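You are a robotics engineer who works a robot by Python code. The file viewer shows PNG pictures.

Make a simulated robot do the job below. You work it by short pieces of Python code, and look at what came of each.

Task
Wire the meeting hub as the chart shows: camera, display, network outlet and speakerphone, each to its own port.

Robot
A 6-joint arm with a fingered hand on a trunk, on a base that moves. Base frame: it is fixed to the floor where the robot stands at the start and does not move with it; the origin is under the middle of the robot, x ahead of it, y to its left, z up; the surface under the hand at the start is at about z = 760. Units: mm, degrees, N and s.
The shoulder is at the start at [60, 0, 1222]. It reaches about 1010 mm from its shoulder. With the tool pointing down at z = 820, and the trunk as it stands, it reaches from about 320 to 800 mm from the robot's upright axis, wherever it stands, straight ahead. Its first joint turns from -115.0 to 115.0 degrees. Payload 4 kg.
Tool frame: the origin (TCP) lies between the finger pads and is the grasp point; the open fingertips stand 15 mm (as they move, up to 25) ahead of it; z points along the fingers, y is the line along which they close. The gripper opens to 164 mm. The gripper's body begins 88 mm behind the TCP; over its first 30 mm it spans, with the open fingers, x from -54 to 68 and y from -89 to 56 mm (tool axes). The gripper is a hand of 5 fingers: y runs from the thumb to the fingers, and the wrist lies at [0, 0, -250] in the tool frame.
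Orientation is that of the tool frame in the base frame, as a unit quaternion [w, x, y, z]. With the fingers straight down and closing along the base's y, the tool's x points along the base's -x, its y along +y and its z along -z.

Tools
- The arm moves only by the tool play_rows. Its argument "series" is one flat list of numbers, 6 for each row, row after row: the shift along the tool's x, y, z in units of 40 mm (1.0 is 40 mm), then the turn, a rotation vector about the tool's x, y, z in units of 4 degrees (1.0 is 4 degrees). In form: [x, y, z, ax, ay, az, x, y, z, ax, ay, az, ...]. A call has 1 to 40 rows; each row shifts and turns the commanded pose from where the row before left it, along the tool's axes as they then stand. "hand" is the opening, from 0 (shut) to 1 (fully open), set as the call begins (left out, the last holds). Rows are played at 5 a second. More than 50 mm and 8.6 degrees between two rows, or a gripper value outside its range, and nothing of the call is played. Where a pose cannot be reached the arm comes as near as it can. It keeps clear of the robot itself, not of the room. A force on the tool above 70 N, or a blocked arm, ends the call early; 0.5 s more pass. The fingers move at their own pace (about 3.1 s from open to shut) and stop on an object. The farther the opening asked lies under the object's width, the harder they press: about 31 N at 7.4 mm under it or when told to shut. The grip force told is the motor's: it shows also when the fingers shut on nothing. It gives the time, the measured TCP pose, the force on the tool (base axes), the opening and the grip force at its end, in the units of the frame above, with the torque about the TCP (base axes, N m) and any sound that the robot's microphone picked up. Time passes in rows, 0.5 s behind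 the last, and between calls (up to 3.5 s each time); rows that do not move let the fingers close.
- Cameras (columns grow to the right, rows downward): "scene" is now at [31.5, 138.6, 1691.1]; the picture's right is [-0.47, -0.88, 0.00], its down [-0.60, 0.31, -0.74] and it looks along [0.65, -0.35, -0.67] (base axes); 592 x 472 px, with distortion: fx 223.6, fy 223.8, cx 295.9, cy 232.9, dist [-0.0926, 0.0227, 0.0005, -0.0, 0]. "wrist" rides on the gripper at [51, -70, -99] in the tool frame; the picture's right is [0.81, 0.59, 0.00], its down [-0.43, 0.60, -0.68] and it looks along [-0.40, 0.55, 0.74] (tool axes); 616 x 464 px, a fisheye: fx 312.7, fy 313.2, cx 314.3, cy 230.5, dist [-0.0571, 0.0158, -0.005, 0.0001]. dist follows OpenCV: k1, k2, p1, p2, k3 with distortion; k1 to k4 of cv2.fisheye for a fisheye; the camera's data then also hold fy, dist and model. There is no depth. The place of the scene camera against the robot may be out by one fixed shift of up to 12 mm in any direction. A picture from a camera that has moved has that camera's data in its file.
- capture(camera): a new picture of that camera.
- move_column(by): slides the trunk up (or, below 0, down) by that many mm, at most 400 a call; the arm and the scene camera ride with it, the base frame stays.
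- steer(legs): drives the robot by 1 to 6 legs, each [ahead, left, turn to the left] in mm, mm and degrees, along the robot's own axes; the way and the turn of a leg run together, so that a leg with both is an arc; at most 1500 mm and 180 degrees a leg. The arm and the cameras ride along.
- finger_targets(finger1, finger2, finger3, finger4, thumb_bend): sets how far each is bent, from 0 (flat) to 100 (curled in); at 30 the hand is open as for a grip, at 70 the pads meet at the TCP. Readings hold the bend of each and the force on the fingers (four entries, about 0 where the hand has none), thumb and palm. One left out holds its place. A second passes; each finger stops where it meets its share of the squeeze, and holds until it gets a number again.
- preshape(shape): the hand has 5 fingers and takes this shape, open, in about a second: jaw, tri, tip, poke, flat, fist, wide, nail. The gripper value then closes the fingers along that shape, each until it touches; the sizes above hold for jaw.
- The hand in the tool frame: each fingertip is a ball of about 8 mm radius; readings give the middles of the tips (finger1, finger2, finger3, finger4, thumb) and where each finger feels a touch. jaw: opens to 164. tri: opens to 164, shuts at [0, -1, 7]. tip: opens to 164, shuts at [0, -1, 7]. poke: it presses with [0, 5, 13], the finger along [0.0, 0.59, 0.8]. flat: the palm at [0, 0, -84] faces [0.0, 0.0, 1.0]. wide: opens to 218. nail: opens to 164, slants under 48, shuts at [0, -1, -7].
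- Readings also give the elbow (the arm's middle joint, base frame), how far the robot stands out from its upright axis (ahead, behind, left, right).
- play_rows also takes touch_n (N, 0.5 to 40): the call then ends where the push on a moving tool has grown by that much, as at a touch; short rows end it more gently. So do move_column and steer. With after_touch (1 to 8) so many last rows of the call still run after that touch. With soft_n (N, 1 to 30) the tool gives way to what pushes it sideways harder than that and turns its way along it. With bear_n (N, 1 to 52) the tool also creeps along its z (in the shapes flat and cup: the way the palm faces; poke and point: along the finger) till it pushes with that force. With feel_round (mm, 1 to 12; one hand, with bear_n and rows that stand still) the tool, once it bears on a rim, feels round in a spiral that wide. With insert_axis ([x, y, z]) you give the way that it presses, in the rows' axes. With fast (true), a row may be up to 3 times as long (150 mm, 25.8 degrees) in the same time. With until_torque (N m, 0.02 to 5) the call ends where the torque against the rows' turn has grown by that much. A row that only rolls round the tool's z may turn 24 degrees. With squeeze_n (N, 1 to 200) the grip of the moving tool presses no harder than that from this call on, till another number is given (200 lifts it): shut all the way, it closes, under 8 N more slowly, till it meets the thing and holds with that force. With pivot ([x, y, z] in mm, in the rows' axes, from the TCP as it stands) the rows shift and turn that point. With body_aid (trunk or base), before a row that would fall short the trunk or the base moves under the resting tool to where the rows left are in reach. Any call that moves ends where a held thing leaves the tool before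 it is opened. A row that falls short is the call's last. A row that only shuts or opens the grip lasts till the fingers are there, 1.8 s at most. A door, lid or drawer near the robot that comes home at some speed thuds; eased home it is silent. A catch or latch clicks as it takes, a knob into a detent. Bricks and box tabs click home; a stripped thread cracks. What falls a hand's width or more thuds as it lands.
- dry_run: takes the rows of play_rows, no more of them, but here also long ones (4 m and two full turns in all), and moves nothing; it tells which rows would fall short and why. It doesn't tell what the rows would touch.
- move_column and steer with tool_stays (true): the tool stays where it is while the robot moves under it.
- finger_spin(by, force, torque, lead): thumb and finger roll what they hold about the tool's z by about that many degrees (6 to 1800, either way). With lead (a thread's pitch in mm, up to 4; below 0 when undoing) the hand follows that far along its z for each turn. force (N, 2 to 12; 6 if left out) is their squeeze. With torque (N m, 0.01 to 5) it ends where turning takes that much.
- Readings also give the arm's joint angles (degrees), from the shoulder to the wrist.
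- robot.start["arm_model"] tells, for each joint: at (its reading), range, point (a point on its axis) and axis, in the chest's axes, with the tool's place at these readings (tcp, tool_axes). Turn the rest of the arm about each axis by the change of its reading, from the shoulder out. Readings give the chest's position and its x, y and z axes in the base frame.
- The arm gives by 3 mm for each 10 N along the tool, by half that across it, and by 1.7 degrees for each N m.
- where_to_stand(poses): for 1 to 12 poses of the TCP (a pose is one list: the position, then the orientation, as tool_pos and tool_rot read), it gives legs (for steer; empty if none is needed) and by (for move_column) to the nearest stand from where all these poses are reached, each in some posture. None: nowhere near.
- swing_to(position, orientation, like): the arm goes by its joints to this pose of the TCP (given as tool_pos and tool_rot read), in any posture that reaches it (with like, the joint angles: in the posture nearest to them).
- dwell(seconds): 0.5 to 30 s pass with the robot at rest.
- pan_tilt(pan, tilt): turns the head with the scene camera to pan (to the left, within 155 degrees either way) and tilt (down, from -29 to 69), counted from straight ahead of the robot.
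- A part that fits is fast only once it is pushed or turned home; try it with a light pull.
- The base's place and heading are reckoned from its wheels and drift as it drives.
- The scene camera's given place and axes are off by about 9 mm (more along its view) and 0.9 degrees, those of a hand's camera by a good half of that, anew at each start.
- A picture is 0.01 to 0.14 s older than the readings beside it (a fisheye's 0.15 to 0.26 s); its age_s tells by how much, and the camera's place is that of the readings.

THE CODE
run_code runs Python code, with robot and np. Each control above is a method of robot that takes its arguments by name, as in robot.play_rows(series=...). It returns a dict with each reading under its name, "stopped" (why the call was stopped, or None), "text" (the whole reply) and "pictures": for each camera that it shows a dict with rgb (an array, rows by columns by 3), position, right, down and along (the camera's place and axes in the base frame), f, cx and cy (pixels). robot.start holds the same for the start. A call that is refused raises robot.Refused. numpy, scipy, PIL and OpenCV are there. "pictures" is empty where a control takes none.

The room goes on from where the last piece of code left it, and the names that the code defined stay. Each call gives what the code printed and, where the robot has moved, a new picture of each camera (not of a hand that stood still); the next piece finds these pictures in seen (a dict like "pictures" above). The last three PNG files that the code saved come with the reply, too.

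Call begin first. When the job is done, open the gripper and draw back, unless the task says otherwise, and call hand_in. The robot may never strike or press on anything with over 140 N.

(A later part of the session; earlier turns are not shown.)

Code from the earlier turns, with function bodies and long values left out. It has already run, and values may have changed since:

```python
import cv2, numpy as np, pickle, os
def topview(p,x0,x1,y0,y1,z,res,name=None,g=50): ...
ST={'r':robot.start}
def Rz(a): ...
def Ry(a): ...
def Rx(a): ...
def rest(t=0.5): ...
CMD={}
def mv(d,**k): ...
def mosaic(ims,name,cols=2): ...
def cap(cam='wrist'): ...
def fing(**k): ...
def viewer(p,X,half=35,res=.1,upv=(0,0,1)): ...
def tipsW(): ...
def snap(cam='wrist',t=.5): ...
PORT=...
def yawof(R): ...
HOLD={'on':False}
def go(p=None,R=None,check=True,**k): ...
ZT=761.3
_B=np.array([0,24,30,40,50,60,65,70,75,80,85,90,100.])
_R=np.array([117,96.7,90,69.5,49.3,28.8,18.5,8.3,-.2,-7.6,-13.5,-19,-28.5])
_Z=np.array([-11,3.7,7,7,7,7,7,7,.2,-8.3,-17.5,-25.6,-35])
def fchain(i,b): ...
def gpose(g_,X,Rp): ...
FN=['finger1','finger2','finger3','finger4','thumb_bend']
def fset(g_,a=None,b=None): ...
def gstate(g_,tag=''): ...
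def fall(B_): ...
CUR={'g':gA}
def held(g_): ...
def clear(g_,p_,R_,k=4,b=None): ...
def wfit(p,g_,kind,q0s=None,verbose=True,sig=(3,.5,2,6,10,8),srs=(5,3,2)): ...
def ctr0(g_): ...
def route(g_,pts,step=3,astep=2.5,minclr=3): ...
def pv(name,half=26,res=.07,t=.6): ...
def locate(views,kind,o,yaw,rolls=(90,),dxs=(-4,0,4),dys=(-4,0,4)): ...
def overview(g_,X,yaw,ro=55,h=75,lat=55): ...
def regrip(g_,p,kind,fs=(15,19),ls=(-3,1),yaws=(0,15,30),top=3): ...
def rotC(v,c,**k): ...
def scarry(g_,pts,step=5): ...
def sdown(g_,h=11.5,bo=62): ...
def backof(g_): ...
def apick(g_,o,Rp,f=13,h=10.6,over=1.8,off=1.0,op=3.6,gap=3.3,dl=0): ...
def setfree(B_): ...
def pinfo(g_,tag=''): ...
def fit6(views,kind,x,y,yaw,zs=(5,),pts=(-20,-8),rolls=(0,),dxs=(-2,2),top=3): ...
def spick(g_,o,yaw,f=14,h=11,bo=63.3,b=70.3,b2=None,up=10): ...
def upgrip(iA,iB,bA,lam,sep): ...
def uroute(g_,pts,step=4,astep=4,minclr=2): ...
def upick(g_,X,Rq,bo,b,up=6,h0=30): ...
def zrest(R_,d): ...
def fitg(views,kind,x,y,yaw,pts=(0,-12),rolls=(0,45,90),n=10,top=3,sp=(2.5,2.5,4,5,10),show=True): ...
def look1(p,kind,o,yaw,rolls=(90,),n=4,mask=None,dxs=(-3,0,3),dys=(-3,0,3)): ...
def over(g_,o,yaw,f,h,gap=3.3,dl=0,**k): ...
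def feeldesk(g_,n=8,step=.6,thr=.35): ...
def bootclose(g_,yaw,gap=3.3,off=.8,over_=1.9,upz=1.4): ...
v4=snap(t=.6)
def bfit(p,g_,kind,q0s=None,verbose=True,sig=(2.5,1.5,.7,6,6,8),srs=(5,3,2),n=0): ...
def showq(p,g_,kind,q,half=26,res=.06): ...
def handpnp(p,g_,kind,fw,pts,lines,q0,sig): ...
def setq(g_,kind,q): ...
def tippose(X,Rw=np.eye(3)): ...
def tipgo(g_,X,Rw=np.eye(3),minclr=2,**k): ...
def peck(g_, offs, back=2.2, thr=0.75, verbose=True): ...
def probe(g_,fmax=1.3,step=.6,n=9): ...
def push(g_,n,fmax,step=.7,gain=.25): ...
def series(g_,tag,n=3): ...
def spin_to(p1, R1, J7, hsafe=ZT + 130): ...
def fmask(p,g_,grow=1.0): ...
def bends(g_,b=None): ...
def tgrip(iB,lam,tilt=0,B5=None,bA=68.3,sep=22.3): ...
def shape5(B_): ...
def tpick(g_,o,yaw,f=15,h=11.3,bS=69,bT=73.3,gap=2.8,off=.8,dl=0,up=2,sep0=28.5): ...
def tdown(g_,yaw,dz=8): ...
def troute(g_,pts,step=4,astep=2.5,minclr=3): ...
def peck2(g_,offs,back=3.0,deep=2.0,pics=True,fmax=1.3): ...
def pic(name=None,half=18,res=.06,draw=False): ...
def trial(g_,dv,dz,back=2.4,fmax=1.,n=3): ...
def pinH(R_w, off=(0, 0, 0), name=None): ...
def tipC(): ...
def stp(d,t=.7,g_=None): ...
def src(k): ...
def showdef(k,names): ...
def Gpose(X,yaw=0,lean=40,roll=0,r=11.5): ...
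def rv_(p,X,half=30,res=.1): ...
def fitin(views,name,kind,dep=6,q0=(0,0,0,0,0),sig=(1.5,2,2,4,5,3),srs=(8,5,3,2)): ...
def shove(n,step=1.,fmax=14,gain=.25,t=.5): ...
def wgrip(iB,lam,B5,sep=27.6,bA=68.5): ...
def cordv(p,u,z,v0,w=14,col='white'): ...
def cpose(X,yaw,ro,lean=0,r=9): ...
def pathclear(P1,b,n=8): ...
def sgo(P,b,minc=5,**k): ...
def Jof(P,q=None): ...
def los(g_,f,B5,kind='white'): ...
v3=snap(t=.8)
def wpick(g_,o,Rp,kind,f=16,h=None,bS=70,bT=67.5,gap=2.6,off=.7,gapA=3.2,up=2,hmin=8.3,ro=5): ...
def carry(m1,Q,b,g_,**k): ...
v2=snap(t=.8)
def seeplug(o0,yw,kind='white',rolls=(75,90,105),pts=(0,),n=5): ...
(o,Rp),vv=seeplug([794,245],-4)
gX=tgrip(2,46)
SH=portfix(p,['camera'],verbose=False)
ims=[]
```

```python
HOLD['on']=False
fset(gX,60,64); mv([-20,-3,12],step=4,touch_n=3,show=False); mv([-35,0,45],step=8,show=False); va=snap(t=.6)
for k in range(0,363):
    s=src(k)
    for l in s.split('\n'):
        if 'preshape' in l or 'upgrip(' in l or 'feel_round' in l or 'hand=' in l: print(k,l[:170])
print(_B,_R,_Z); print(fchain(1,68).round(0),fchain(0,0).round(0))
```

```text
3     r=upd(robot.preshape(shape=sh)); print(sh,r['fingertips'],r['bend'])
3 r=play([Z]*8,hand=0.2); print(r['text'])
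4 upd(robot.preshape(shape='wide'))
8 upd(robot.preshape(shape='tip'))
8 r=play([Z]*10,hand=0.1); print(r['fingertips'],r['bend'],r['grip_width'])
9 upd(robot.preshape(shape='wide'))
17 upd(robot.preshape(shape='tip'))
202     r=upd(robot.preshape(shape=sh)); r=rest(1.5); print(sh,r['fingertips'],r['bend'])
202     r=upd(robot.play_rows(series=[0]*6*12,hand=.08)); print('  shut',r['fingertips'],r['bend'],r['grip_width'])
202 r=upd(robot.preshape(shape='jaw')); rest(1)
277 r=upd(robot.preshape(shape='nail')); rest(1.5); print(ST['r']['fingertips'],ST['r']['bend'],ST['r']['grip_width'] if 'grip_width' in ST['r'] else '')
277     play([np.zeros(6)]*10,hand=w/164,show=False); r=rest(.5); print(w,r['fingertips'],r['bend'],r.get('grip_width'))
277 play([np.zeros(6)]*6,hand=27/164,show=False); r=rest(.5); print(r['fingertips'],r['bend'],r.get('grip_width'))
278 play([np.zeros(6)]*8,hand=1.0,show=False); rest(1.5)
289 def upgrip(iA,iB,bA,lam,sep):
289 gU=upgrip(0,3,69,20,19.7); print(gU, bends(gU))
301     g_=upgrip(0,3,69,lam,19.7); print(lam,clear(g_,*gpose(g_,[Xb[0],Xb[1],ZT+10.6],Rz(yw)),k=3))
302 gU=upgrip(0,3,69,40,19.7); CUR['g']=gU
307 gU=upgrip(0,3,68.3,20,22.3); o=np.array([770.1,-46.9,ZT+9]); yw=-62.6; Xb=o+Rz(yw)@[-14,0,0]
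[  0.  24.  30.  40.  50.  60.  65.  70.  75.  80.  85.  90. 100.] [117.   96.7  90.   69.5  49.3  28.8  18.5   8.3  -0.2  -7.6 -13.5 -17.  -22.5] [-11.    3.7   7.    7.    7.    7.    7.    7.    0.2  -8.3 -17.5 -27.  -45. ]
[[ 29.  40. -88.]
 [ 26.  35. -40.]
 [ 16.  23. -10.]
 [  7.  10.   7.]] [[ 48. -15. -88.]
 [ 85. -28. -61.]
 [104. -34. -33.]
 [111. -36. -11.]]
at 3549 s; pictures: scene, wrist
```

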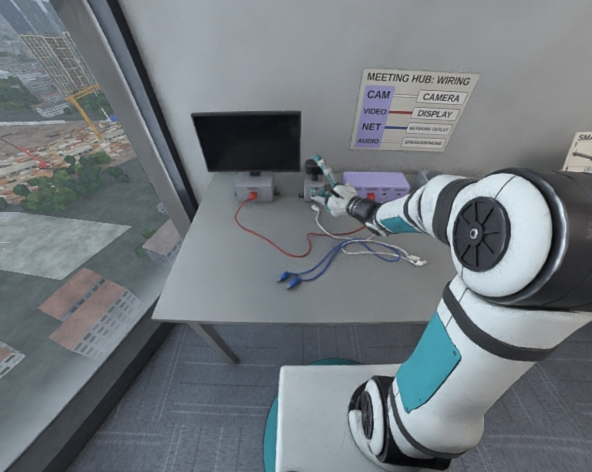

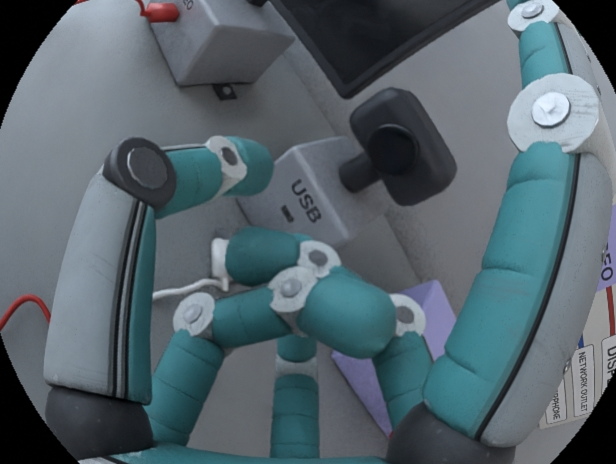

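```python
def tripose(X,sx,lam,roll=0,yaw=0):
    # X: world place of the point between thumb and fingers; sx=+1: tool +x is the front
    a=np.array([sx*np.cos(np.radians(lam)),0,np.sin(np.radians(lam))]); up_=np.array([sx*np.sin(np.radians(lam)),0,-np.cos(np.radians(lam))]); M=np.c_[a,np.cross(up_,a),up_]
    R=Rz(yaw)@Rx(roll)@M.T; return np.array(X,float)-R@np.array([0,-1.,7]),R
BT=[0,66,66,0,67]
for sx in (1,-1):
  for lam in (10,15,20,24):
    for f in (20,25):
        print(sx,lam,f,[(nm,)+clear(None,*tripose(PORT[nm]+[-f,0,0],sx,lam),k=1,b=BT)[0] for nm in ('camera','CAM','NET','AUDIO','speaker','lan')])
for sx in (1,-1):
  for roll in (-15,-8,8,15):
    print(sx,roll,clear(None,*tripose(PORT['camera']+[-25,0,0],sx,22,roll),k=3,b=BT))
```

```text
1 10 20 [('camera', -23.6, 'camhead', 'f1.0'), ('CAM', -7.9, 'hub', 'f2.1'), ('NET', -7.6, 'hub', 'f2.1'), ('AUDIO', -7.3, 'hub', 'f2.1'), ('speaker', -14.0, 'spk', 'f1.tip'), ('lan', -9.2, 'lan', 'f2.1')]
1 10 25 [('camera', -22.9, 'camhead', 'f1.0'), ('CAM', -3.3, 'hub', 'f2.1'), ('NET', -7.4, 'hub', 'f1.tip'), ('AUDIO', -7.4, 'hub', 'f1.tip'), ('speaker', -16.4, 'spk', 'f1.tip'), ('lan', -5.2, 'lan', 'f1.2')]
1 15 20 [('camera', -22.9, 'camhead', 'f1.0'), ('CAM', -5.2, 'hub', 'f2.1'), ('NET', -4.9, 'hub', 'f2.1'), ('AUDIO', -4.7, 'hub', 'f2.1'), ('speaker', -7.2, 'spk', 'f1.tip'), ('lan', -5.3, 'lan', 'f2.1')]
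1 15 25 [('camera', -22.9, 'camhead', 'f1.0'), ('CAM', -0.2, 'hub', 'f2.1'), ('NET', 0.1, 'hub', 'f2.1'), ('AUDIO', 0.3, 'hub', 'f2.1'), ('speaker', -7.2, 'spk', 'f1.tip'), ('lan', -2.2, 'lan', 'f1.tip')]
1 20 20 [('camera', -21.1, 'camhead', 'f1.0'), ('CAM', -2.4, 'hub', 'f2.2'), ('NET', -2.1, 'hub', 'f2.2'), ('AUDIO', -1.9, 'hub', 'f2.2'), ('speaker', -2.4, 'spk', 'f2.2'), ('lan', -1.9, 'lan', 'f2.2')]
1 20 25 [('camera', -18.3, 'camhead', 'f1.1'), ('CAM', 2.6, 'hub', 'f2.2'), ('NET', 2.9, 'hub', 'f2.2'), ('AUDIO', 3.1, 'hub', 'f2.2'), ('speaker', 1.6, 'spk', 'f1.tip'), ('lan', 3.1, 'lan', 'f2.2')]
1 24 20 [('camera', -18.3, 'camhead', 'f1.1'), ('CAM', -0.9, 'hub', 'f2.2'), ('NET', -0.6, 'hub', 'f2.2'), ('AUDIO', -0.4, 'hub', 'f2.2'), ('speaker', -0.9, 'spk', 'f2.2'), ('lan', -0.4, 'lan', 'f2.2')]
1 24 25 [('camera', -18.3, 'camhead', 'f1.1'), ('CAM', 4.1, 'hub', 'f2.2'), ('NET', 4.4, 'hub', 'f2.2'), ('AUDIO', 4.6, 'hub', 'f2.2'), ('speaker', 4.1, 'spk', 'f2.2'), ('lan', 4.6, 'lan', 'f2.2')]
-1 10 20 [('camera', -28.9, 'camhead', 'f4.0'), ('CAM', -7.6, 'hub', 'f3.1'), ('NET', -7.6, 'hub', 'f3.1'), ('AUDIO', -7.4, 'hub', 'f3.1'), ('speaker', -14.0, 'spk', 'f4.tip'), ('lan', -9.2, 'lan', 'f3.1')]
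-1 10 25 [('camera', -28.9, 'camhead', 'f4.0'), ('CAM', -7.4, 'hub', 'f4.tip'), ('NET', -7.4, 'hub', 'f4.tip'), ('AUDIO', -3.6, 'hub', 'f4.tip'), ('speaker', -16.4, 'spk', 'f4.tip'), ('lan', -5.2, 'lan', 'f4.2')]
-1 15 20 [('camera', -26.5, 'camhead', 'f4.0'), ('CAM', -5.1, 'hub', 'f3.1'), ('NET', -4.9, 'hub', 'f3.1'), ('AUDIO', -4.7, 'hub', 'f3.1'), ('speaker', -7.2, 'spk', 'f4.tip'), ('lan', -5.3, 'lan', 'f3.1')]
-1 15 25 [('camera', -24.4, 'camhead', 'f4.0'), ('CAM', -0.1, 'hub', 'f3.1'), ('NET', 0.1, 'hub', 'f3.1'), ('AUDIO', 0.3, 'hub', 'f3.1'), ('speaker', -7.2, 'spk', 'f4.tip'), ('lan', -2.2, 'lan', 'f4.tip')]
-1 20 20 [('camera', -24.3, 'camhead', 'f4.1'), ('CAM', -2.4, 'hub', 'f3.2'), ('NET', -2.1, 'hub', 'f3.2'), ('AUDIO', -1.9, 'hub', 'f3.2'), ('speaker', -2.4, 'spk', 'f3.2'), ('lan', -1.9, 'lan', 'f3.2')]
-1 20 25 [('camera', -24.3, 'camhead', 'f4.1'), ('CAM', 2.6, 'hub', 'f3.2'), ('NET', 2.9, 'hub', 'f3.2'), ('AUDIO', 3.1, 'hub', 'f3.2'), ('speaker', 1.6, 'spk', 'f4.tip'), ('lan', 3.1, 'lan', 'f3.2')]
-1 24 20 [('camera', -22.4, 'camhead', 'f4.1'), ('CAM', -0.9, 'hub', 'f3.2'), ('NET', -0.6, 'hub', 'f3.2'), ('AUDIO', -0.4, 'hub', 'f3.2'), ('speaker', -0.9, 'spk', 'f3.2'), ('lan', -0.4, 'lan', 'f3.2')]
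-1 24 25 [('camera', -22.4, 'camhead', 'f4.1'), ('CAM', 4.1, 'hub', 'f3.2'), ('NET', 4.4, 'hub', 'f3.2'), ('AUDIO', 4.6, 'hub', 'f3.2'), ('speaker', 4.1, 'spk', 'f3.2'), ('lan', 4.6, 'lan', 'f3.2')]
1 -15 [(-16.2, 'screen', 'f1.1'), (1.8, 'camhead', 'f1.0'), (2.1, 'desk', 'f4.tip')]
1 -8 [(-9.4, 'camhead', 'f1.0'), (-6.5, 'screen', 'f1.1'), (3.3, 'cambase', 'f2.2')]
1 8 [(-26.7, 'camhead', 'f1.1'), (3.1, 'neck', 'f1.1'), (3.3, 'cambase', 'f2.2')]
1 15 [(-25.4, 'camhead', 'f1.1'), (1.7, 'neck', 'f1.1'), (3.3, 'cambase', 'f2.2')]
-1 -15 [(-25.4, 'camhead', 'f4.1'), (1.7, 'neck', 'f4.1'), (3.3, 'cambase', 'f3.2')]
-1 -8 [(-26.7, 'camhead', 'f4.1'), (3.3, 'cambase', 'f3.2'), (3.8, 'neck', 'f4.1')]
-1 8 [(-12.7, 'camhead', 'f4.0'), (3.3, 'cambase', 'f3.2'), (5.7, 'desk', 'f1.tip')]
-1 15 [(-4.2, 'camhead', 'f4.0'), (2.1, 'desk', 'f1.tip'), (3.3, 'cambase', 'f3.2')]
at 3549 s; pictures: none, as the robot has not moved
```

```python
gM=upgrip(0,2,66.6,32,28); gM['B5']=[66.6,100,66.6,89,0]; CUR['g']=gM; print(gM['bB'])
go(np.array([740,270,ZT+150.]),CMD['R'],step=12,show=False)
P=gpose(gM,[775,295,ZT+75],Rz(0)); spin_to(P[0]+[-30,0,60],P[1],-125)
shape5([58,100,58,89,0]); BM=[58,100,58,89,0]
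sgo(P,BM); v1=snap(t=.7); topview(v1,720,900,200,400,ZT+4,.25,'b.png',20);
```

```text
67.09999999999903
J7 79.6 -> -133.85254354315347
[-14.7, -3.6, 0.0, 113.3, -11.4, 39.8, -123.8]
[57.0, 88.0, 57.0, 100.0, 9.0] [[33.4, -10.6, 7.0], [-9.2, -11.8, -24.1], [-20.1, 28.3, 7.4], [20.6, 6.7, -45.6], [-0.3, -123.8, -15.8]]
clr (48.8, 'camhead', 'f5.tip')
at 3572 s; pictures: scene, wrist, b.png
```

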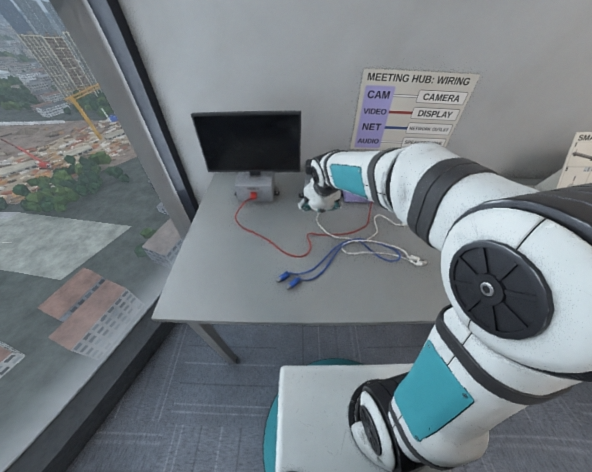

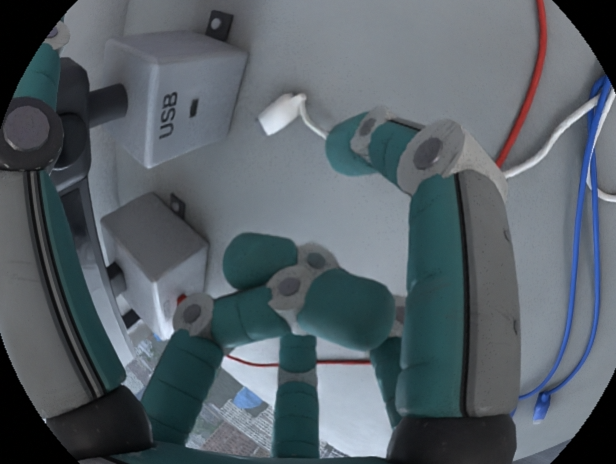

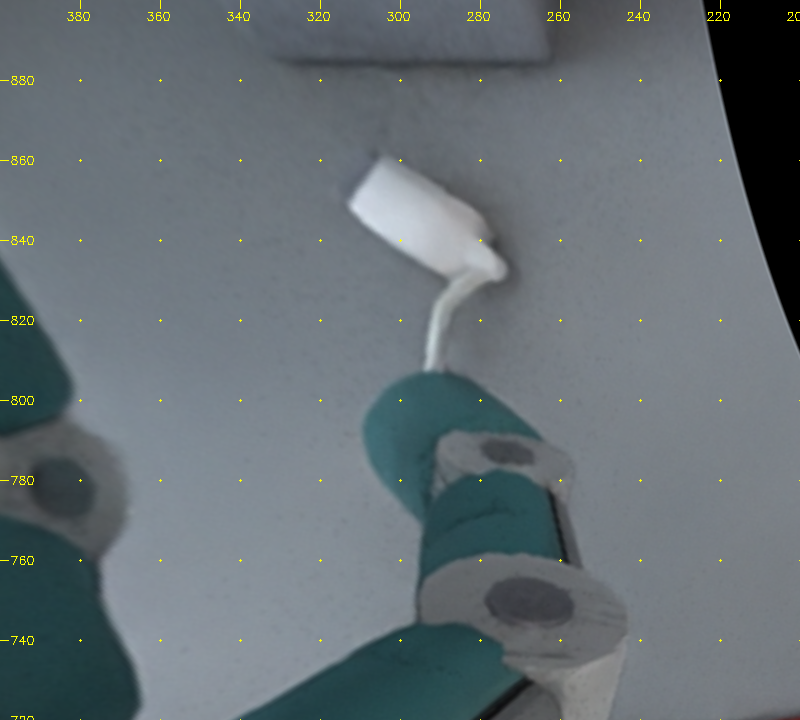

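```python
def recurl(B_):
    cur=ST['r']['bend']
    fall([min(c,30) if c<=75 else c for c in cur]); rest(1.5)
    for i in sorted([i for i in range(5) if cur[i]>75],key=lambda i:cur[i]): fing(**{FN[i]:30.}); rest(2.5)
    for i in sorted([i for i in range(5) if B_[i]>85],key=lambda i:-B_[i]): fing(**{FN[i]:float(B_[i])}); rest(4.5)
    fall(B_); rest(2.5); print(ST['r']['bend'])
mv([-45,0,75],step=10,show=False); recurl(BM)
sgo(gpose(gM,[790,260,ZT+70],Rz(25)),BM); v2=snap(t=.7)
o,Rp=fitg([v1,v2],'white',853,307,55,pts=(0,10),rolls=(0,),n=5)
for lam in (32,42):
  for dy in (0,12):
    g_=upgrip(0,2,66.6,lam,28); yw=yawof(Rp)+dy; X=o+Rp@[-15,0,0]; X[2]=ZT+8.5; P=gpose(g_,X,Rz(yw)); print(lam,round(yw),clear(None,*P,k=3,b=[63,100,63,89,0]),Jof(P))
```

```text
[57.0, 100.0, 57.0, 86.0, 15.0]
clr (22.9, 'camhead', 'f5.tip')
Traceback (most recent call last):
  File "code441", line 8, in <module>
    sgo(gpose(gM,[790,260,ZT+70],Rz(25)),BM); v2=snap(t=.7)
    ~~~^^^^^^^^^^^^^^^^^^^^^^^^^^^^^^^^^^^^^
  File "code399", line 6, in sgo
    k.setdefault('step',6); k.setdefault('astep',4); k.setdefault('show',False); return go(*P,**k)
                                                                                        ~~^^^^^^^^
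  File "code77", line 5, in go
    if check and (np.linalg.norm(p_-CMD['p'])>25 or np.linalg.norm(rv(R_@CMD['R'].T))>8): ok(dry(p_,R_))
                                                                                          ~~^^^^^^^^^^^^
  File "code64", line 3, in ok
    if 'every row' not in t: raise RuntimeError(t)
                             ^^^^^^^^^^^^^^^^^^^^^
RuntimeError: would fall short: row 3 (row 3: joint 6 at its end (1 is at the shoulder); short by 19.0 mm and 5.0 degrees; another posture of the arm reaches the last pose; with body_aid the robot looks for a place from which the rows are in reach)
at 3599 s; pictures: scene, wrist
```

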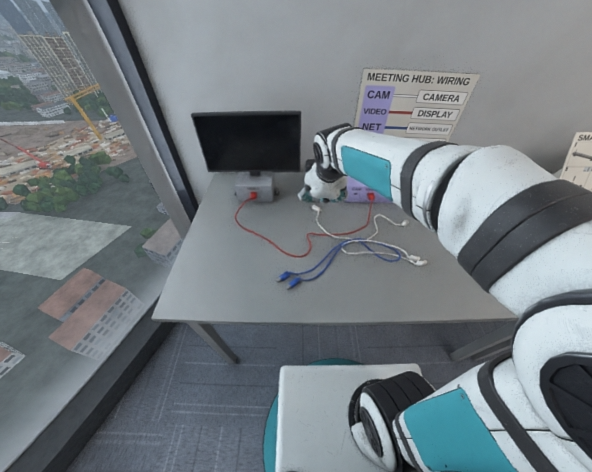

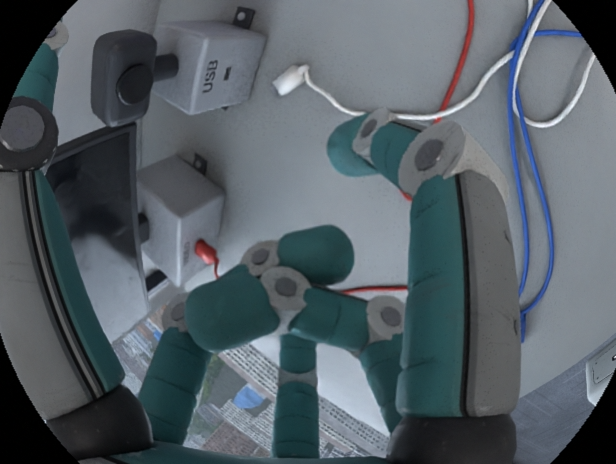

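```python
BM=[58,100,58,87,10]; gM['B5']=[66.6,100,66.6,87,10]
def tipat(i,X,R):
    return np.array(X,float)+[0,0,ZT]-R@np.array(ST['r']['fingertips'][i]),R
Rh=gpose(gM,[0,0,0],Rz(0))[1]; T=np.array(ST['r']['fingertips'])@Rh.T; iL=0 if T[0,1]>T[2,1] else 2; print(iL,T.round(0))
sgo(tipat(iL,[845,335,45],Rh),BM,minc=4); v2=snap(t=.5)
sgo(tipat(iL,[851,332,9.3],Rh),BM,minc=0,step=3,touch_n=2); rest(.5); gstate(gM)
sgo(tipat(iL,[846,303,9.3],Rh),BM,minc=0,step=2,touch_n=2); v3=snap(t=.5); gstate(gM)
mv([-14,0,28],step=3,show=False); v4=snap(t=.7); mosaic([v3['rgb']],'a.png',1); topview(v4,780,900,230,350,ZT+4,.2,'b.png',20);
```

```text
2 [[ -5. -35. -12.]
 [ -8.  -0.  52.]
 [ -6.  34. -12.]
 [-20.  -9.  12.]
 [ 76. -72.  67.]]
clr (3.6, 'camhead', 'f5.1')
Traceback (most recent call last):
  File "code442", line 5, in <module>
    sgo(tipat(iL,[845,335,45],Rh),BM,minc=4); v2=snap(t=.5)
    ~~~^^^^^^^^^^^^^^^^^^^^^^^^^^^^^^^^^^^^^
  File "code399", line 5, in sgo
    c=pathclear(P,b); print('clr',c); assert c[0]>minc,c
                                             ^^^^^^^^^
AssertionError: (3.6, 'camhead', 'f5.1')
at 3599 s; pictures: none, as the robot has not moved
```

```python
Rh=gpose(gM,[0,0,0],Rz(-12))[1]
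sgo(tipat(iL,[820,330,35],Rh),BM,minc=4); v2=snap(t=.5)
sgo(tipat(iL,[851,332,18],Rh),BM,minc=3,step=3,touch_n=2); sgo(tipat(iL,[851,332,9.6],Rh),BM,minc=0,step=2,touch_n=2); rest(.5); gstate(gM)
sgo(tipat(iL,[846,303,9.6],Rh),BM,minc=0,step=2,touch_n=2); v3=snap(t=.5); gstate(gM)
mv([-2,2,10],step=3,show=False); mv([-20,0,18],step=3,show=False); v4=snap(t=.7); mosaic([v3['rgb']],'a.png',1); topview(v4,780,900,230,350,ZT+4,.2,'b.png',20);
```

```text
clr (27.0, 'desk', 'f3.tip')
clr (10.0, 'desk', 'f3.tip')
clr (1.6, 'desk', 'f3.tip')
 A [ 33.5 -10.4   7.9] B [-21.3  28.4   6.8] sep 67.2 n [ 0.82 -0.58  0.02] ff [0.0, 0.1, 0.0, 0.1, 0.0] h [ 9.  10.2] F [-0.  -0.1  0.2] touch None None
clr (1.6, 'desk', 'f3.tip')
 A [ 32.7 -10.1   7.5] B [-21.3  28.4   6.8] sep 66.3 n [ 0.81 -0.58  0.01] ff [0.0, 0.0, 0.0, 0.0, 0.0] h [8.3 9. ] F [-0.4  0.2 -0.4] touch None None
at 3618 s; pictures: scene, wrist, a.png, b.png
```

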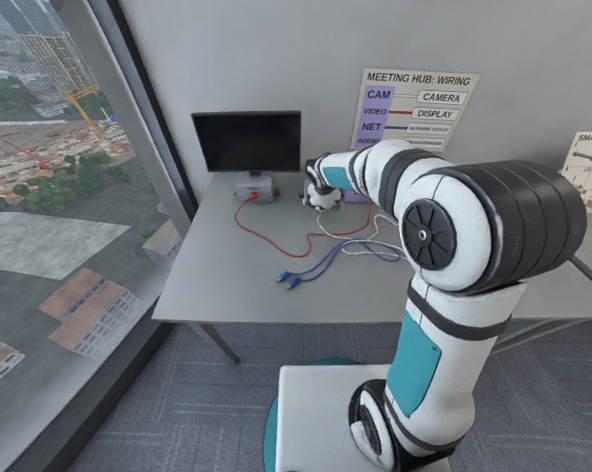

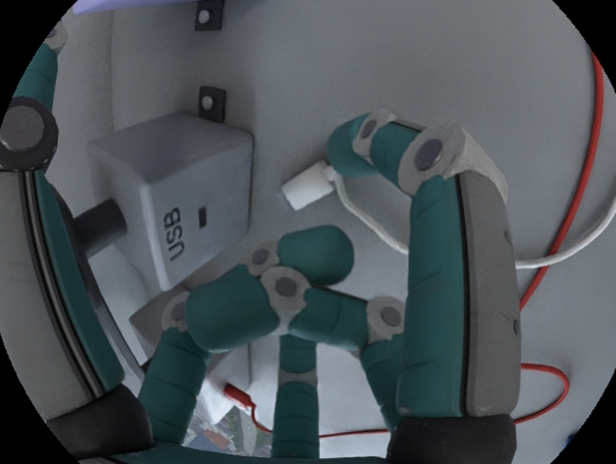

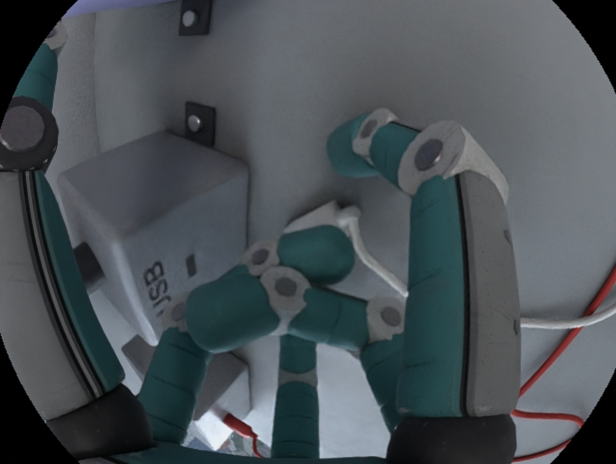

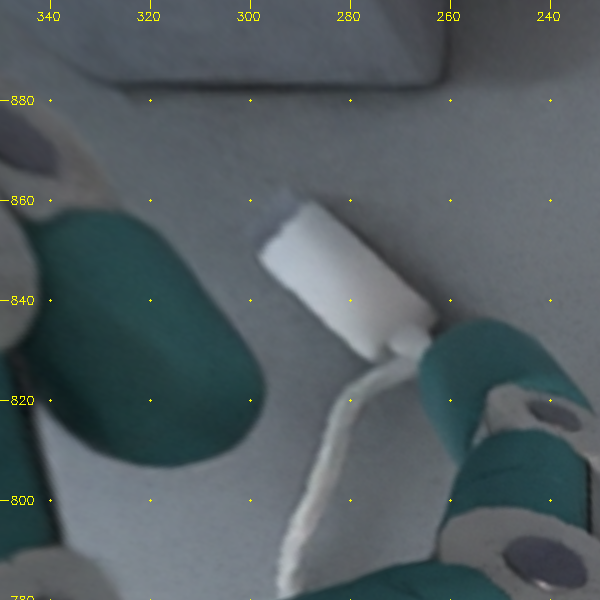

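```python
o,Rp=fitg([v4],'white',852,291,47,pts=(0,),rolls=(0,),n=3,show=False); X=o+Rp@[-15,0,0]; X[2]=ZT+9.0
gM['B5']=[62,100,62,87,10]
for yw in (10,5,0): P=gpose(gM,X,Rz(yw)); print(yw,clear(gM,*P,k=2),Jof(P))
yw=next(y for y in (10,5,0,-5) if clear(gM,*gpose(gM,X+[0,0,25],Rz(y)),k=1)[0][0]>5 and clear(gM,*gpose(gM,X,Rz(y)),k=2)[1][0]>6)
upick(gM,X,Rz(yw),61.5,61.5,up=0,h0=24); pa=cap()
fset(gM,65.5,65.5); rest(.5); gstate(gM,'mid'); pb=cap()
fset(gM,67.8,67.8); rest(.6); gstate(gM,'shut'); pc=cap()
mosaic([viewer(p_,X,32,.107,upv=(1,0,0))[0] for p_ in (pa,pb,pc)],'a.png',3)
```

```text
1357 48 [848.3 285.9  46.9  12.5  -5.4   0.1]
1340 47 [848.4 286.   47.   12.3  -5.1   0.1]
1340 47 [848.4 286.   47.   12.3  -5.1   0.1]
10 [(-0.8, 'desk', 'f3.tip'), (23.9, 'camhead', 'f5.1')] [  -7.   17.    0.  107.    4.   23. -151.]
5 [(-0.8, 'desk', 'f3.tip'), (28.8, 'camhead', 'f5.1')] [  -9.   17.    0.  107.   -4.   24. -138.]
0 [(-0.8, 'desk', 'f3.tip'), (30.9, 'cambase', 'f4.1')] [ -10.   18.    0.  107.  -12.   24. -125.]
[(-0.8, 'desk', 'f3.tip'), (23.9, 'camhead', 'f5.1'), (30.3, 'cambase', 'f5.1')]
err [-0.8  0.   0.1]
down A [25.3 -7.1  6.2] B [-14.2  20.9   6.1] sep 48.4 n [ 0.82 -0.58  0.  ] ff [1.9, 0.0, 3.5, 0.0, 0.0] h [9.5 9.7] F [-0.1  0.7  4. ] touch [24.5, -1.1, 14.8] [-11.3, 22.7, 15.8]
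t 3625.9 pos [838.1 274.7 781.6] dcmd [0. 0. 0.] [0. 0. 0.] F [-0.7  1.5  4.7] w 106.1 J [  -7   17    0  107    4   24 -151] STOP: stopped in row 2: the held thing left the tool; the commanded pose is now the measured one []
up A [24.4 -7.8  6.3] B [-14.5  24.1   5.6] sep 50.3 n [ 0.77 -0.63  0.01] ff [3.5, 0.0, 2.3, 0.0, 0.0] h [8.6 7.2] F [-0.3 -0.   4.8] touch [24.0, -3.3, 16.0] [-9.9, 26.3, 12.4]
shut A [24.9 -8.5  5.8] B [-14.7  18.    7.2] sep 47.7 n [ 0.83 -0.56 -0.03] ff [0.0, 0.0, 5.0, 0.0, 0.0] h [8.3 8. ] F [-1.7  0.8  5.6] touch None [-8.8, 19.6, 15.5]
mid A [15.5 -6.7  5.8] B [-13.3   9.7   6.9] sep 33.2 n [ 0.87 -0.49 -0.03] ff [0.8, 0.0, 0.6, 0.0, 0.1] h [8.7 9.4] F [-0.3 -0.   2.8] touch [10.9, -2.8, 9.9] [-10.5, 5.3, 10.0]
shut A [  8.1 -12.7   7.5] B [-5.   5.6  5. ] sep 22.6 n [ 0.58 -0.81  0.11] ff [0.2, 0.0, 0.3, 0.0, 0.0] h [12.8 11.1] F [-0.2  0.2  1.9] touch None None
at 3633 s; pictures: scene, wrist, a.png
```

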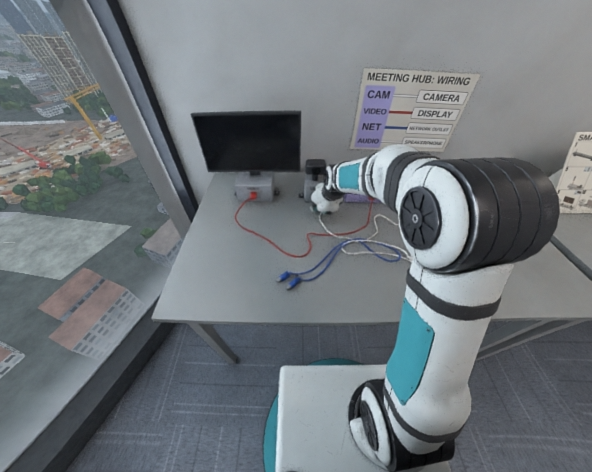

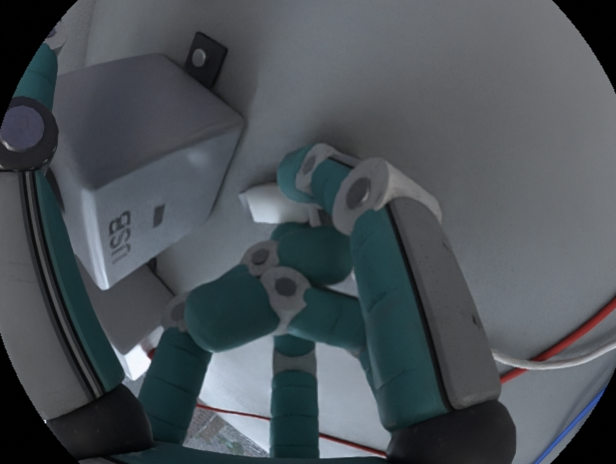

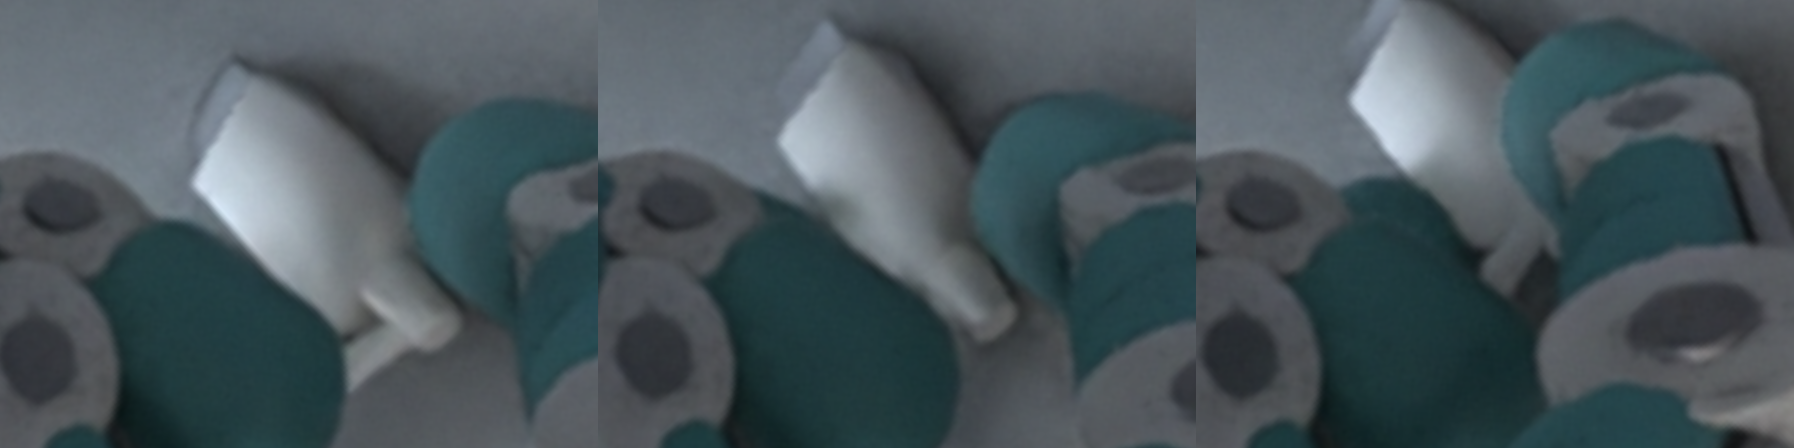

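```python
fset(gM,58,58); rest(.6); mv([0,0,5],step=2,show=False); mv([-8,0,22],step=3,show=False); v1=snap(t=.6)
o,Rp=fitg([v1],'white',858,285,40,pts=(0,12),rolls=(0,),n=4,show=False); c=o+Rp@[-12,0,0]; print(c-[0,0,ZT])
Rh=gpose(gM,[0,0,0],Rz(-15))[1]; s0=c[:2]+[6,30]
sgo(tipat(2,[*s0,30],Rh),BM,minc=3,step=4); sgo(tipat(2,[*s0,10.2],Rh),BM,minc=0,step=2,touch_n=2)
sgo(tipat(2,[c[0]+4,c[1]-2,10.2],Rh),BM,minc=0,step=2,touch_n=2); v2=snap(t=.5)
sgo(tipat(2,[c[0]-2,c[1]-25,10.2],Rh),BM,minc=0,step=2,touch_n=2); v3=snap(t=.5); gstate(gM)
mv([-2,2,10],step=3,show=False); mv([-25,0,22],step=3,show=False); v4=snap(t=.7); mosaic([v1['rgb'],v2['rgb'],v3['rgb']],'a.png',3); topview(v4,760,900,190,330,ZT+4,.2,'b.png',20);
```

```text
t 3636.6 pos [838.6 276.5 784.9] dcmd [0. 0. 0.] [0. 0. 0.] F [-0.3 -0.4  0.1] w 103.6 J [  -7   17    0  106    4   25 -150] STOP: stopped in row 3: the held thing left the tool; the commanded pose is now the measured one []
1230 43 [863.6 294.1  47.3   1.8  -1.9   0.5]
1064 36 [862.6 293.5  49.5  -6.7  -2.2   0.1]
982 34 [861.5 292.2  48.5  -2.9  -3.2   0.2]
[855.51 285.26   5.64]
clr (10.3, 'cambase', 'f4.1')
clr (3.9, 'desk', 'f3.tip')
clr (-8.8, 'hub', 'f5.tip')
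Traceback (most recent call last):
  File "code445", line 5, in <module>
    sgo(tipat(2,[c[0]+4,c[1]-2,10.2],Rh),BM,minc=0,step=2,touch_n=2); v2=snap(t=.5)
    ~~~^^^^^^^^^^^^^^^^^^^^^^^^^^^^^^^^^^^^^^^^^^^^^^^^^^^^^^^^^^^^^
  File "code399", line 5, in sgo
    c=pathclear(P,b); print('clr',c); assert c[0]>minc,c
                                             ^^^^^^^^^
AssertionError: (-8.8, 'hub', 'f5.tip')
at 3644 s; pictures: scene, wrist
```

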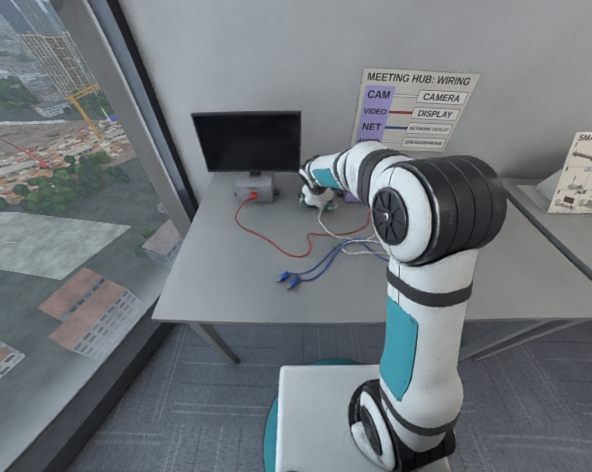

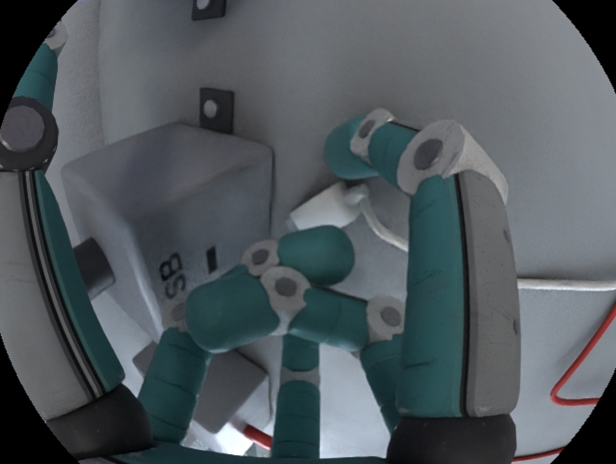

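```python
mv([-3,2,12],step=3,show=False); mv([-22,0,8],step=3,show=False)
Rh=gpose(gM,[0,0,0],Rz(3))[1]
sgo(tipat(2,[836,294,30],Rh),BM,minc=3,step=4); v1=snap(t=.5); sgo(tipat(2,[837,293,10.8],Rh),BM,minc=0,step=2,touch_n=2); gstate(gM)
sgo(tipat(2,[830,278,10.8],Rh),BM,minc=0,step=2,touch_n=2); v2=snap(t=.5)
sgo(tipat(2,[795,255,10.8],Rh),BM,minc=0,step=2,touch_n=2); v3=snap(t=.5); gstate(gM)
mv([2,3,10],step=3,show=False); mv([-20,10,25],step=3,show=False); v4=snap(t=.7); mosaic([v1['rgb'],v2['rgb'],v3['rgb']],'a.png',3); topview(v4,720,880,190,330,ZT+4,.2,'b.png',20);
```

```text
clr (23.5, 'desk', 'f3.tip')
clr (4.3, 'desk', 'f3.tip')
 A [ 32.5 -10.6   6.3] B [-14.5  25.2   7.7] sep 59.1 n [ 0.8  -0.61 -0.02] ff [0.0, 0.0, 0.0, 0.0, 0.1] h [12.5 10.2] F [-0.3 -0.1 -0.1] touch None None
clr (4.3, 'desk', 'f3.tip')
clr (-7.8, 'hub', 'f5.tip')
Traceback (most recent call last):
  File "code446", line 5, in <module>
    sgo(tipat(2,[795,255,10.8],Rh),BM,minc=0,step=2,touch_n=2); v3=snap(t=.5); gstate(gM)
    ~~~^^^^^^^^^^^^^^^^^^^^^^^^^^^^^^^^^^^^^^^^^^^^^^^^^^^^^^^
  File "code399", line 5, in sgo
    c=pathclear(P,b); print('clr',c); assert c[0]>minc,c
                                             ^^^^^^^^^
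AssertionError: (-7.8, 'hub', 'f5.tip')
at 3654 s; pictures: scene, wrist
```

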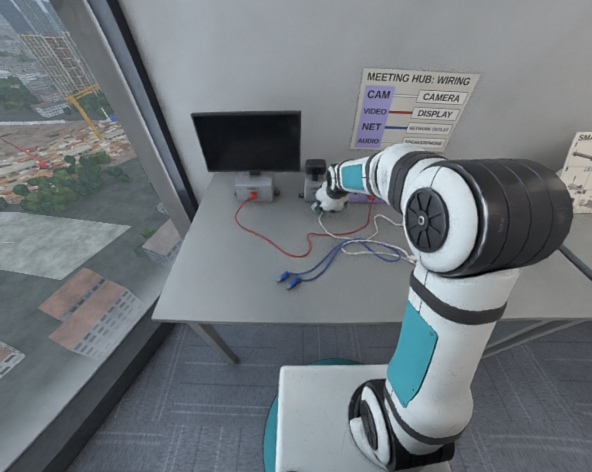

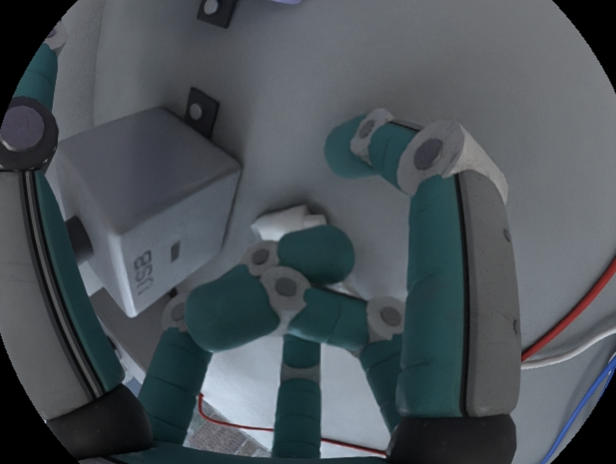

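```python
sgo(tipat(2,[812,270,10.6],Rh),BM,minc=0,step=2,touch_n=2); sgo(tipat(2,[778,266,10.6],Rh),BM,minc=0,step=2,touch_n=2); v2=snap(t=.5)
sgo(tipat(2,[770,240,10.6],Rh),BM,minc=0,step=2,touch_n=2); v3=snap(t=.5); gstate(gM)
mv([0,4,10],step=3,show=False); mv([0,35,30],step=4,show=False); v4=snap(t=.7); mosaic([v2['rgb'],v3['rgb']],'a.png',2); topview(v4,720,880,190,330,ZT+4,.2,'b.png',20);
```

```text
clr (4.0, 'desk', 'f3.tip')
clr (2.5, 'hub', 'f5.tip')
clr (4.1, 'desk', 'f3.tip')
 A [ 32.5 -10.6   6.3] B [-14.5  25.2   7.7] sep 59.1 n [ 0.8  -0.61 -0.02] ff [0.0, 0.0, 0.1, 0.1, 0.1] h [14.1 11.9] F [ 0.4 -0.3 -0.2] touch None None
at 3670 s; pictures: scene, wrist, a.png, b.png
```

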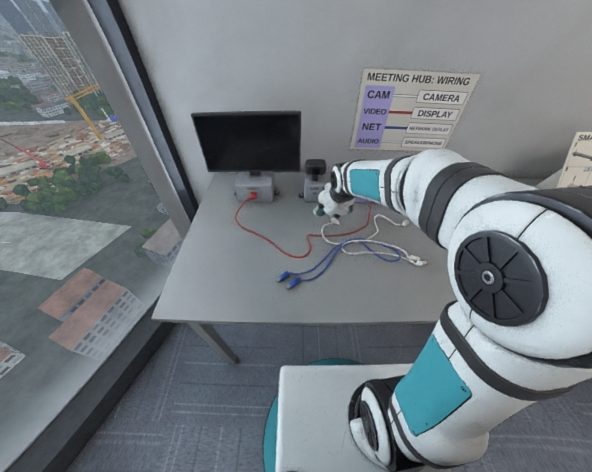

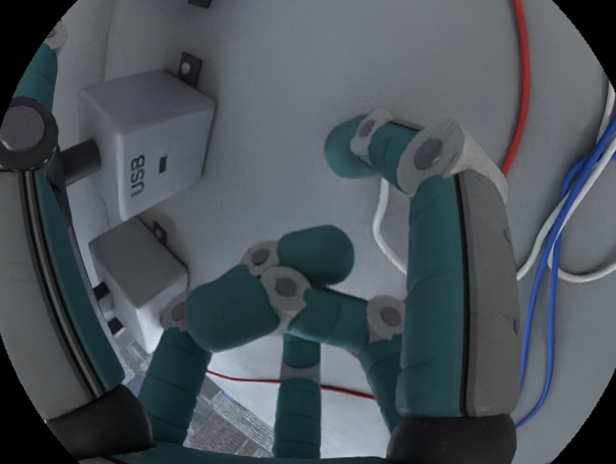

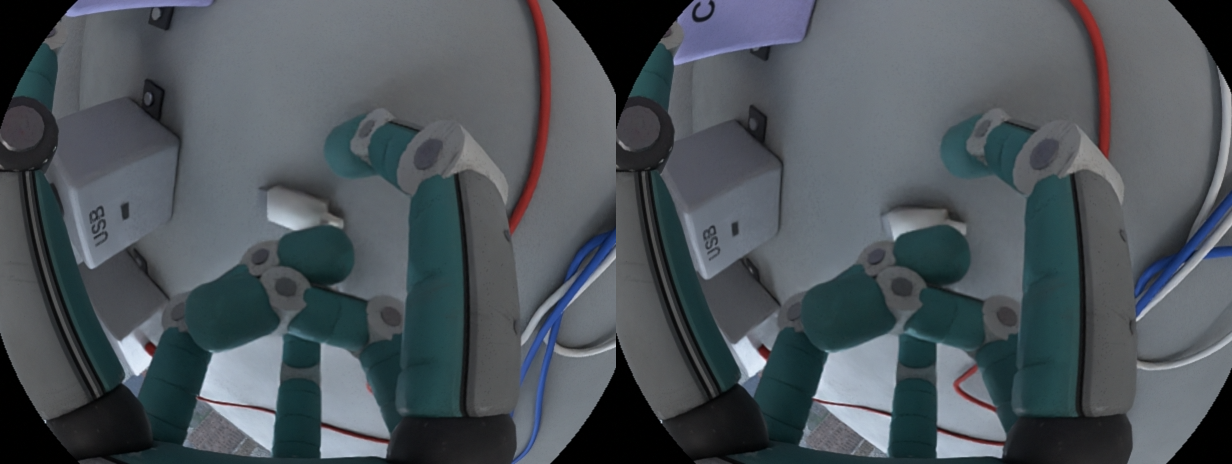

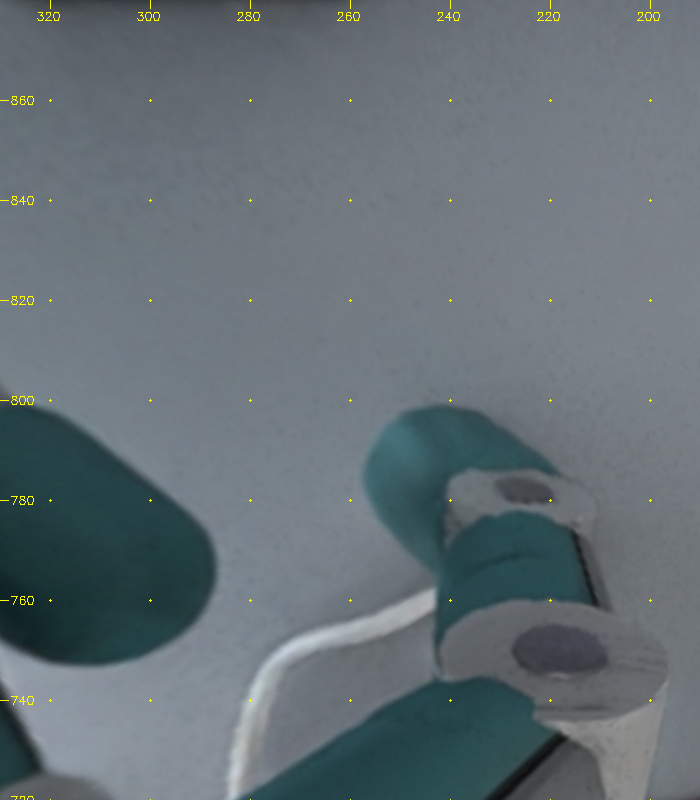

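```python
def seeM(o0,yw,kind='white',rolls=(0,),pts=(0,12),n=5):
    b=[50,100,55,87,10]; fset(gM,50,55); o0=np.array([o0[0],o0[1],ZT]); yh=min(yw,8)
    sgo(gpose(gM,o0+Rz(yh)@[-28,-4,48],Rz(yh)@Rx(-22)),b); a_=snap(t=.7)
    sgo(gpose(gM,o0+Rz(yh)@[-32,-10,44],Rz(yh)),b); b_=snap(t=.7)
    return fitg([a_,b_],kind,o0[0],o0[1],yw,pts=pts,rolls=rolls,n=n),(a_,b_)
(o,Rp),vv=seeM([795,232],10,n=8); topview(vv[1],720,840,170,290,ZT+4,.2,'b.png',20);
```

```text
clr (22.0, 'desk', 'f3.tip')
clr (23.8, 'desk', 'f3.tip')
2386 82 [787.6 238.6  35.4  -0.4  -4.   -0.1]
2384 82 [787.6 238.5  35.6  -0.8  -3.5   0.1]
1380 49 [787.1 238.   37.3  -5.1   3.7   0.6]
at 3675 s; pictures: scene, wrist, a.png, b.png
```

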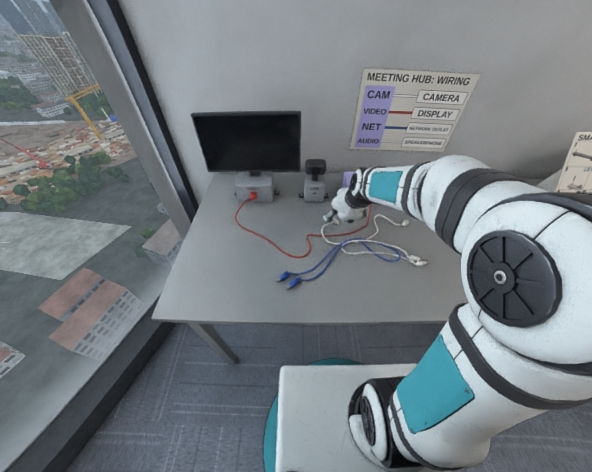

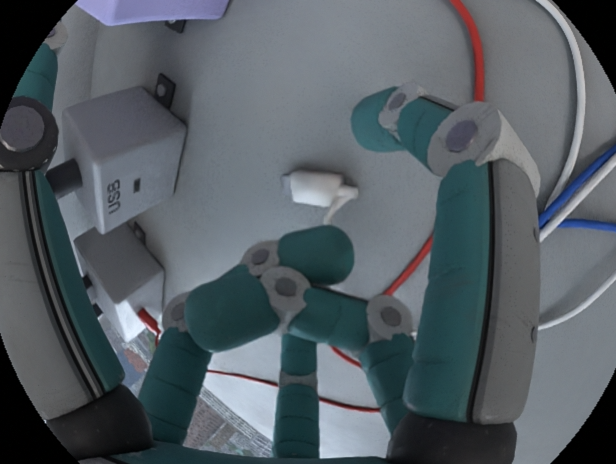

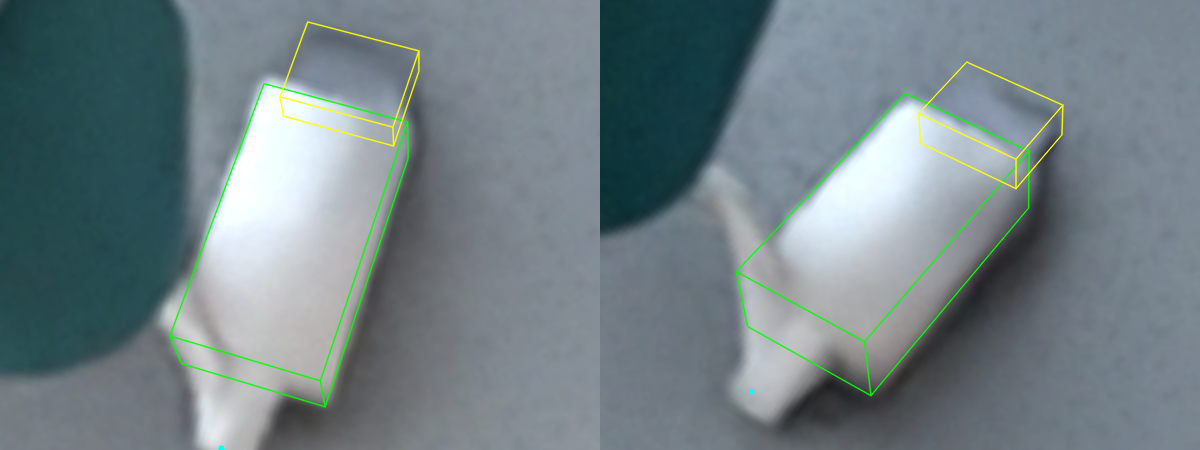

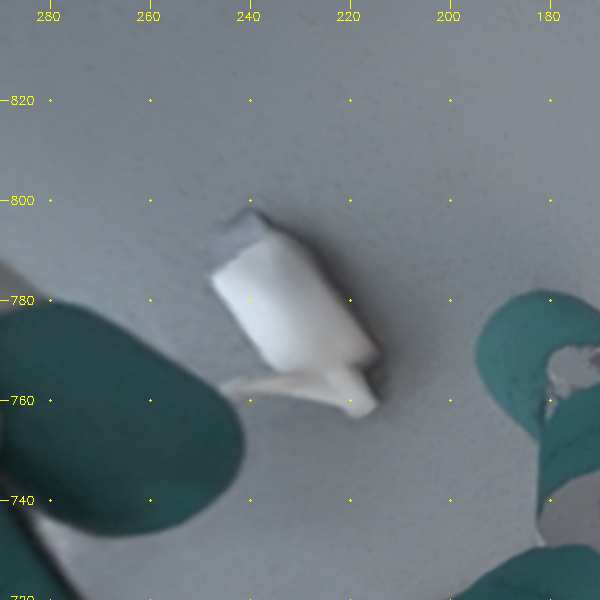

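```python
fset(gM,58,58); rest(.5); Rh=Ry(-9)@gpose(gM,[0,0,0],Rz(0))[1]; piv=np.array([758,218.])
pt=lambda a,r=38.5:piv+r*np.array([np.cos(np.radians(a)),np.sin(np.radians(a))])
sgo(tipat(2,[*pt(68),28],Rh),BM,minc=3,step=4); sgo(tipat(2,[*pt(68),10.],Rh),BM,minc=0,step=2,touch_n=2); gstate(gM); ims=[]
for a in (50,30,12,-2):
    sgo(tipat(2,[*pt(a),10.],Rh),BM,minc=0,step=2,touch_n=2); ims.append(cap()['rgb'])
mv([0,4,8],step=3,show=False); mv([-10,5,25],step=4,show=False)
(o,Rp),vv=seeM(pt(-18,36),-18,n=6); topview(vv[1],720,840,150,290,ZT+4,.2,'b.png',20);
```

```text
clr (20.5, 'desk', 'f3.tip')
clr (2.5, 'desk', 'f3.tip')
 A [ 32.9 -11.6   6.5] B [-21.   28.2   7.4] sep 67.0 n [ 0.8  -0.59 -0.01] ff [0.0, 0.1, 0.0, 0.1, 0.0] h [13.4 11.9] F [ 0.2 -0.7 -0.7] touch None None
clr (2.5, 'desk', 'f3.tip')
clr (2.5, 'desk', 'f3.tip')
clr (2.5, 'desk', 'f3.tip')
clr (2.5, 'desk', 'f3.tip')
clr (22.0, 'desk', 'f3.tip')
clr (23.0, 'desk', 'f3.tip')
1010 38 [789.3 199.7 -31.3  -0.4 -21.5   0.1]
928 34 [790.4 201.5 -29.   -7.2  -1.   -0.1]
911 34 [790.  201.4 -27.3 -11.5   6.6  -0.5]
at 3695 s; pictures: scene, wrist, a.png, b.png
```

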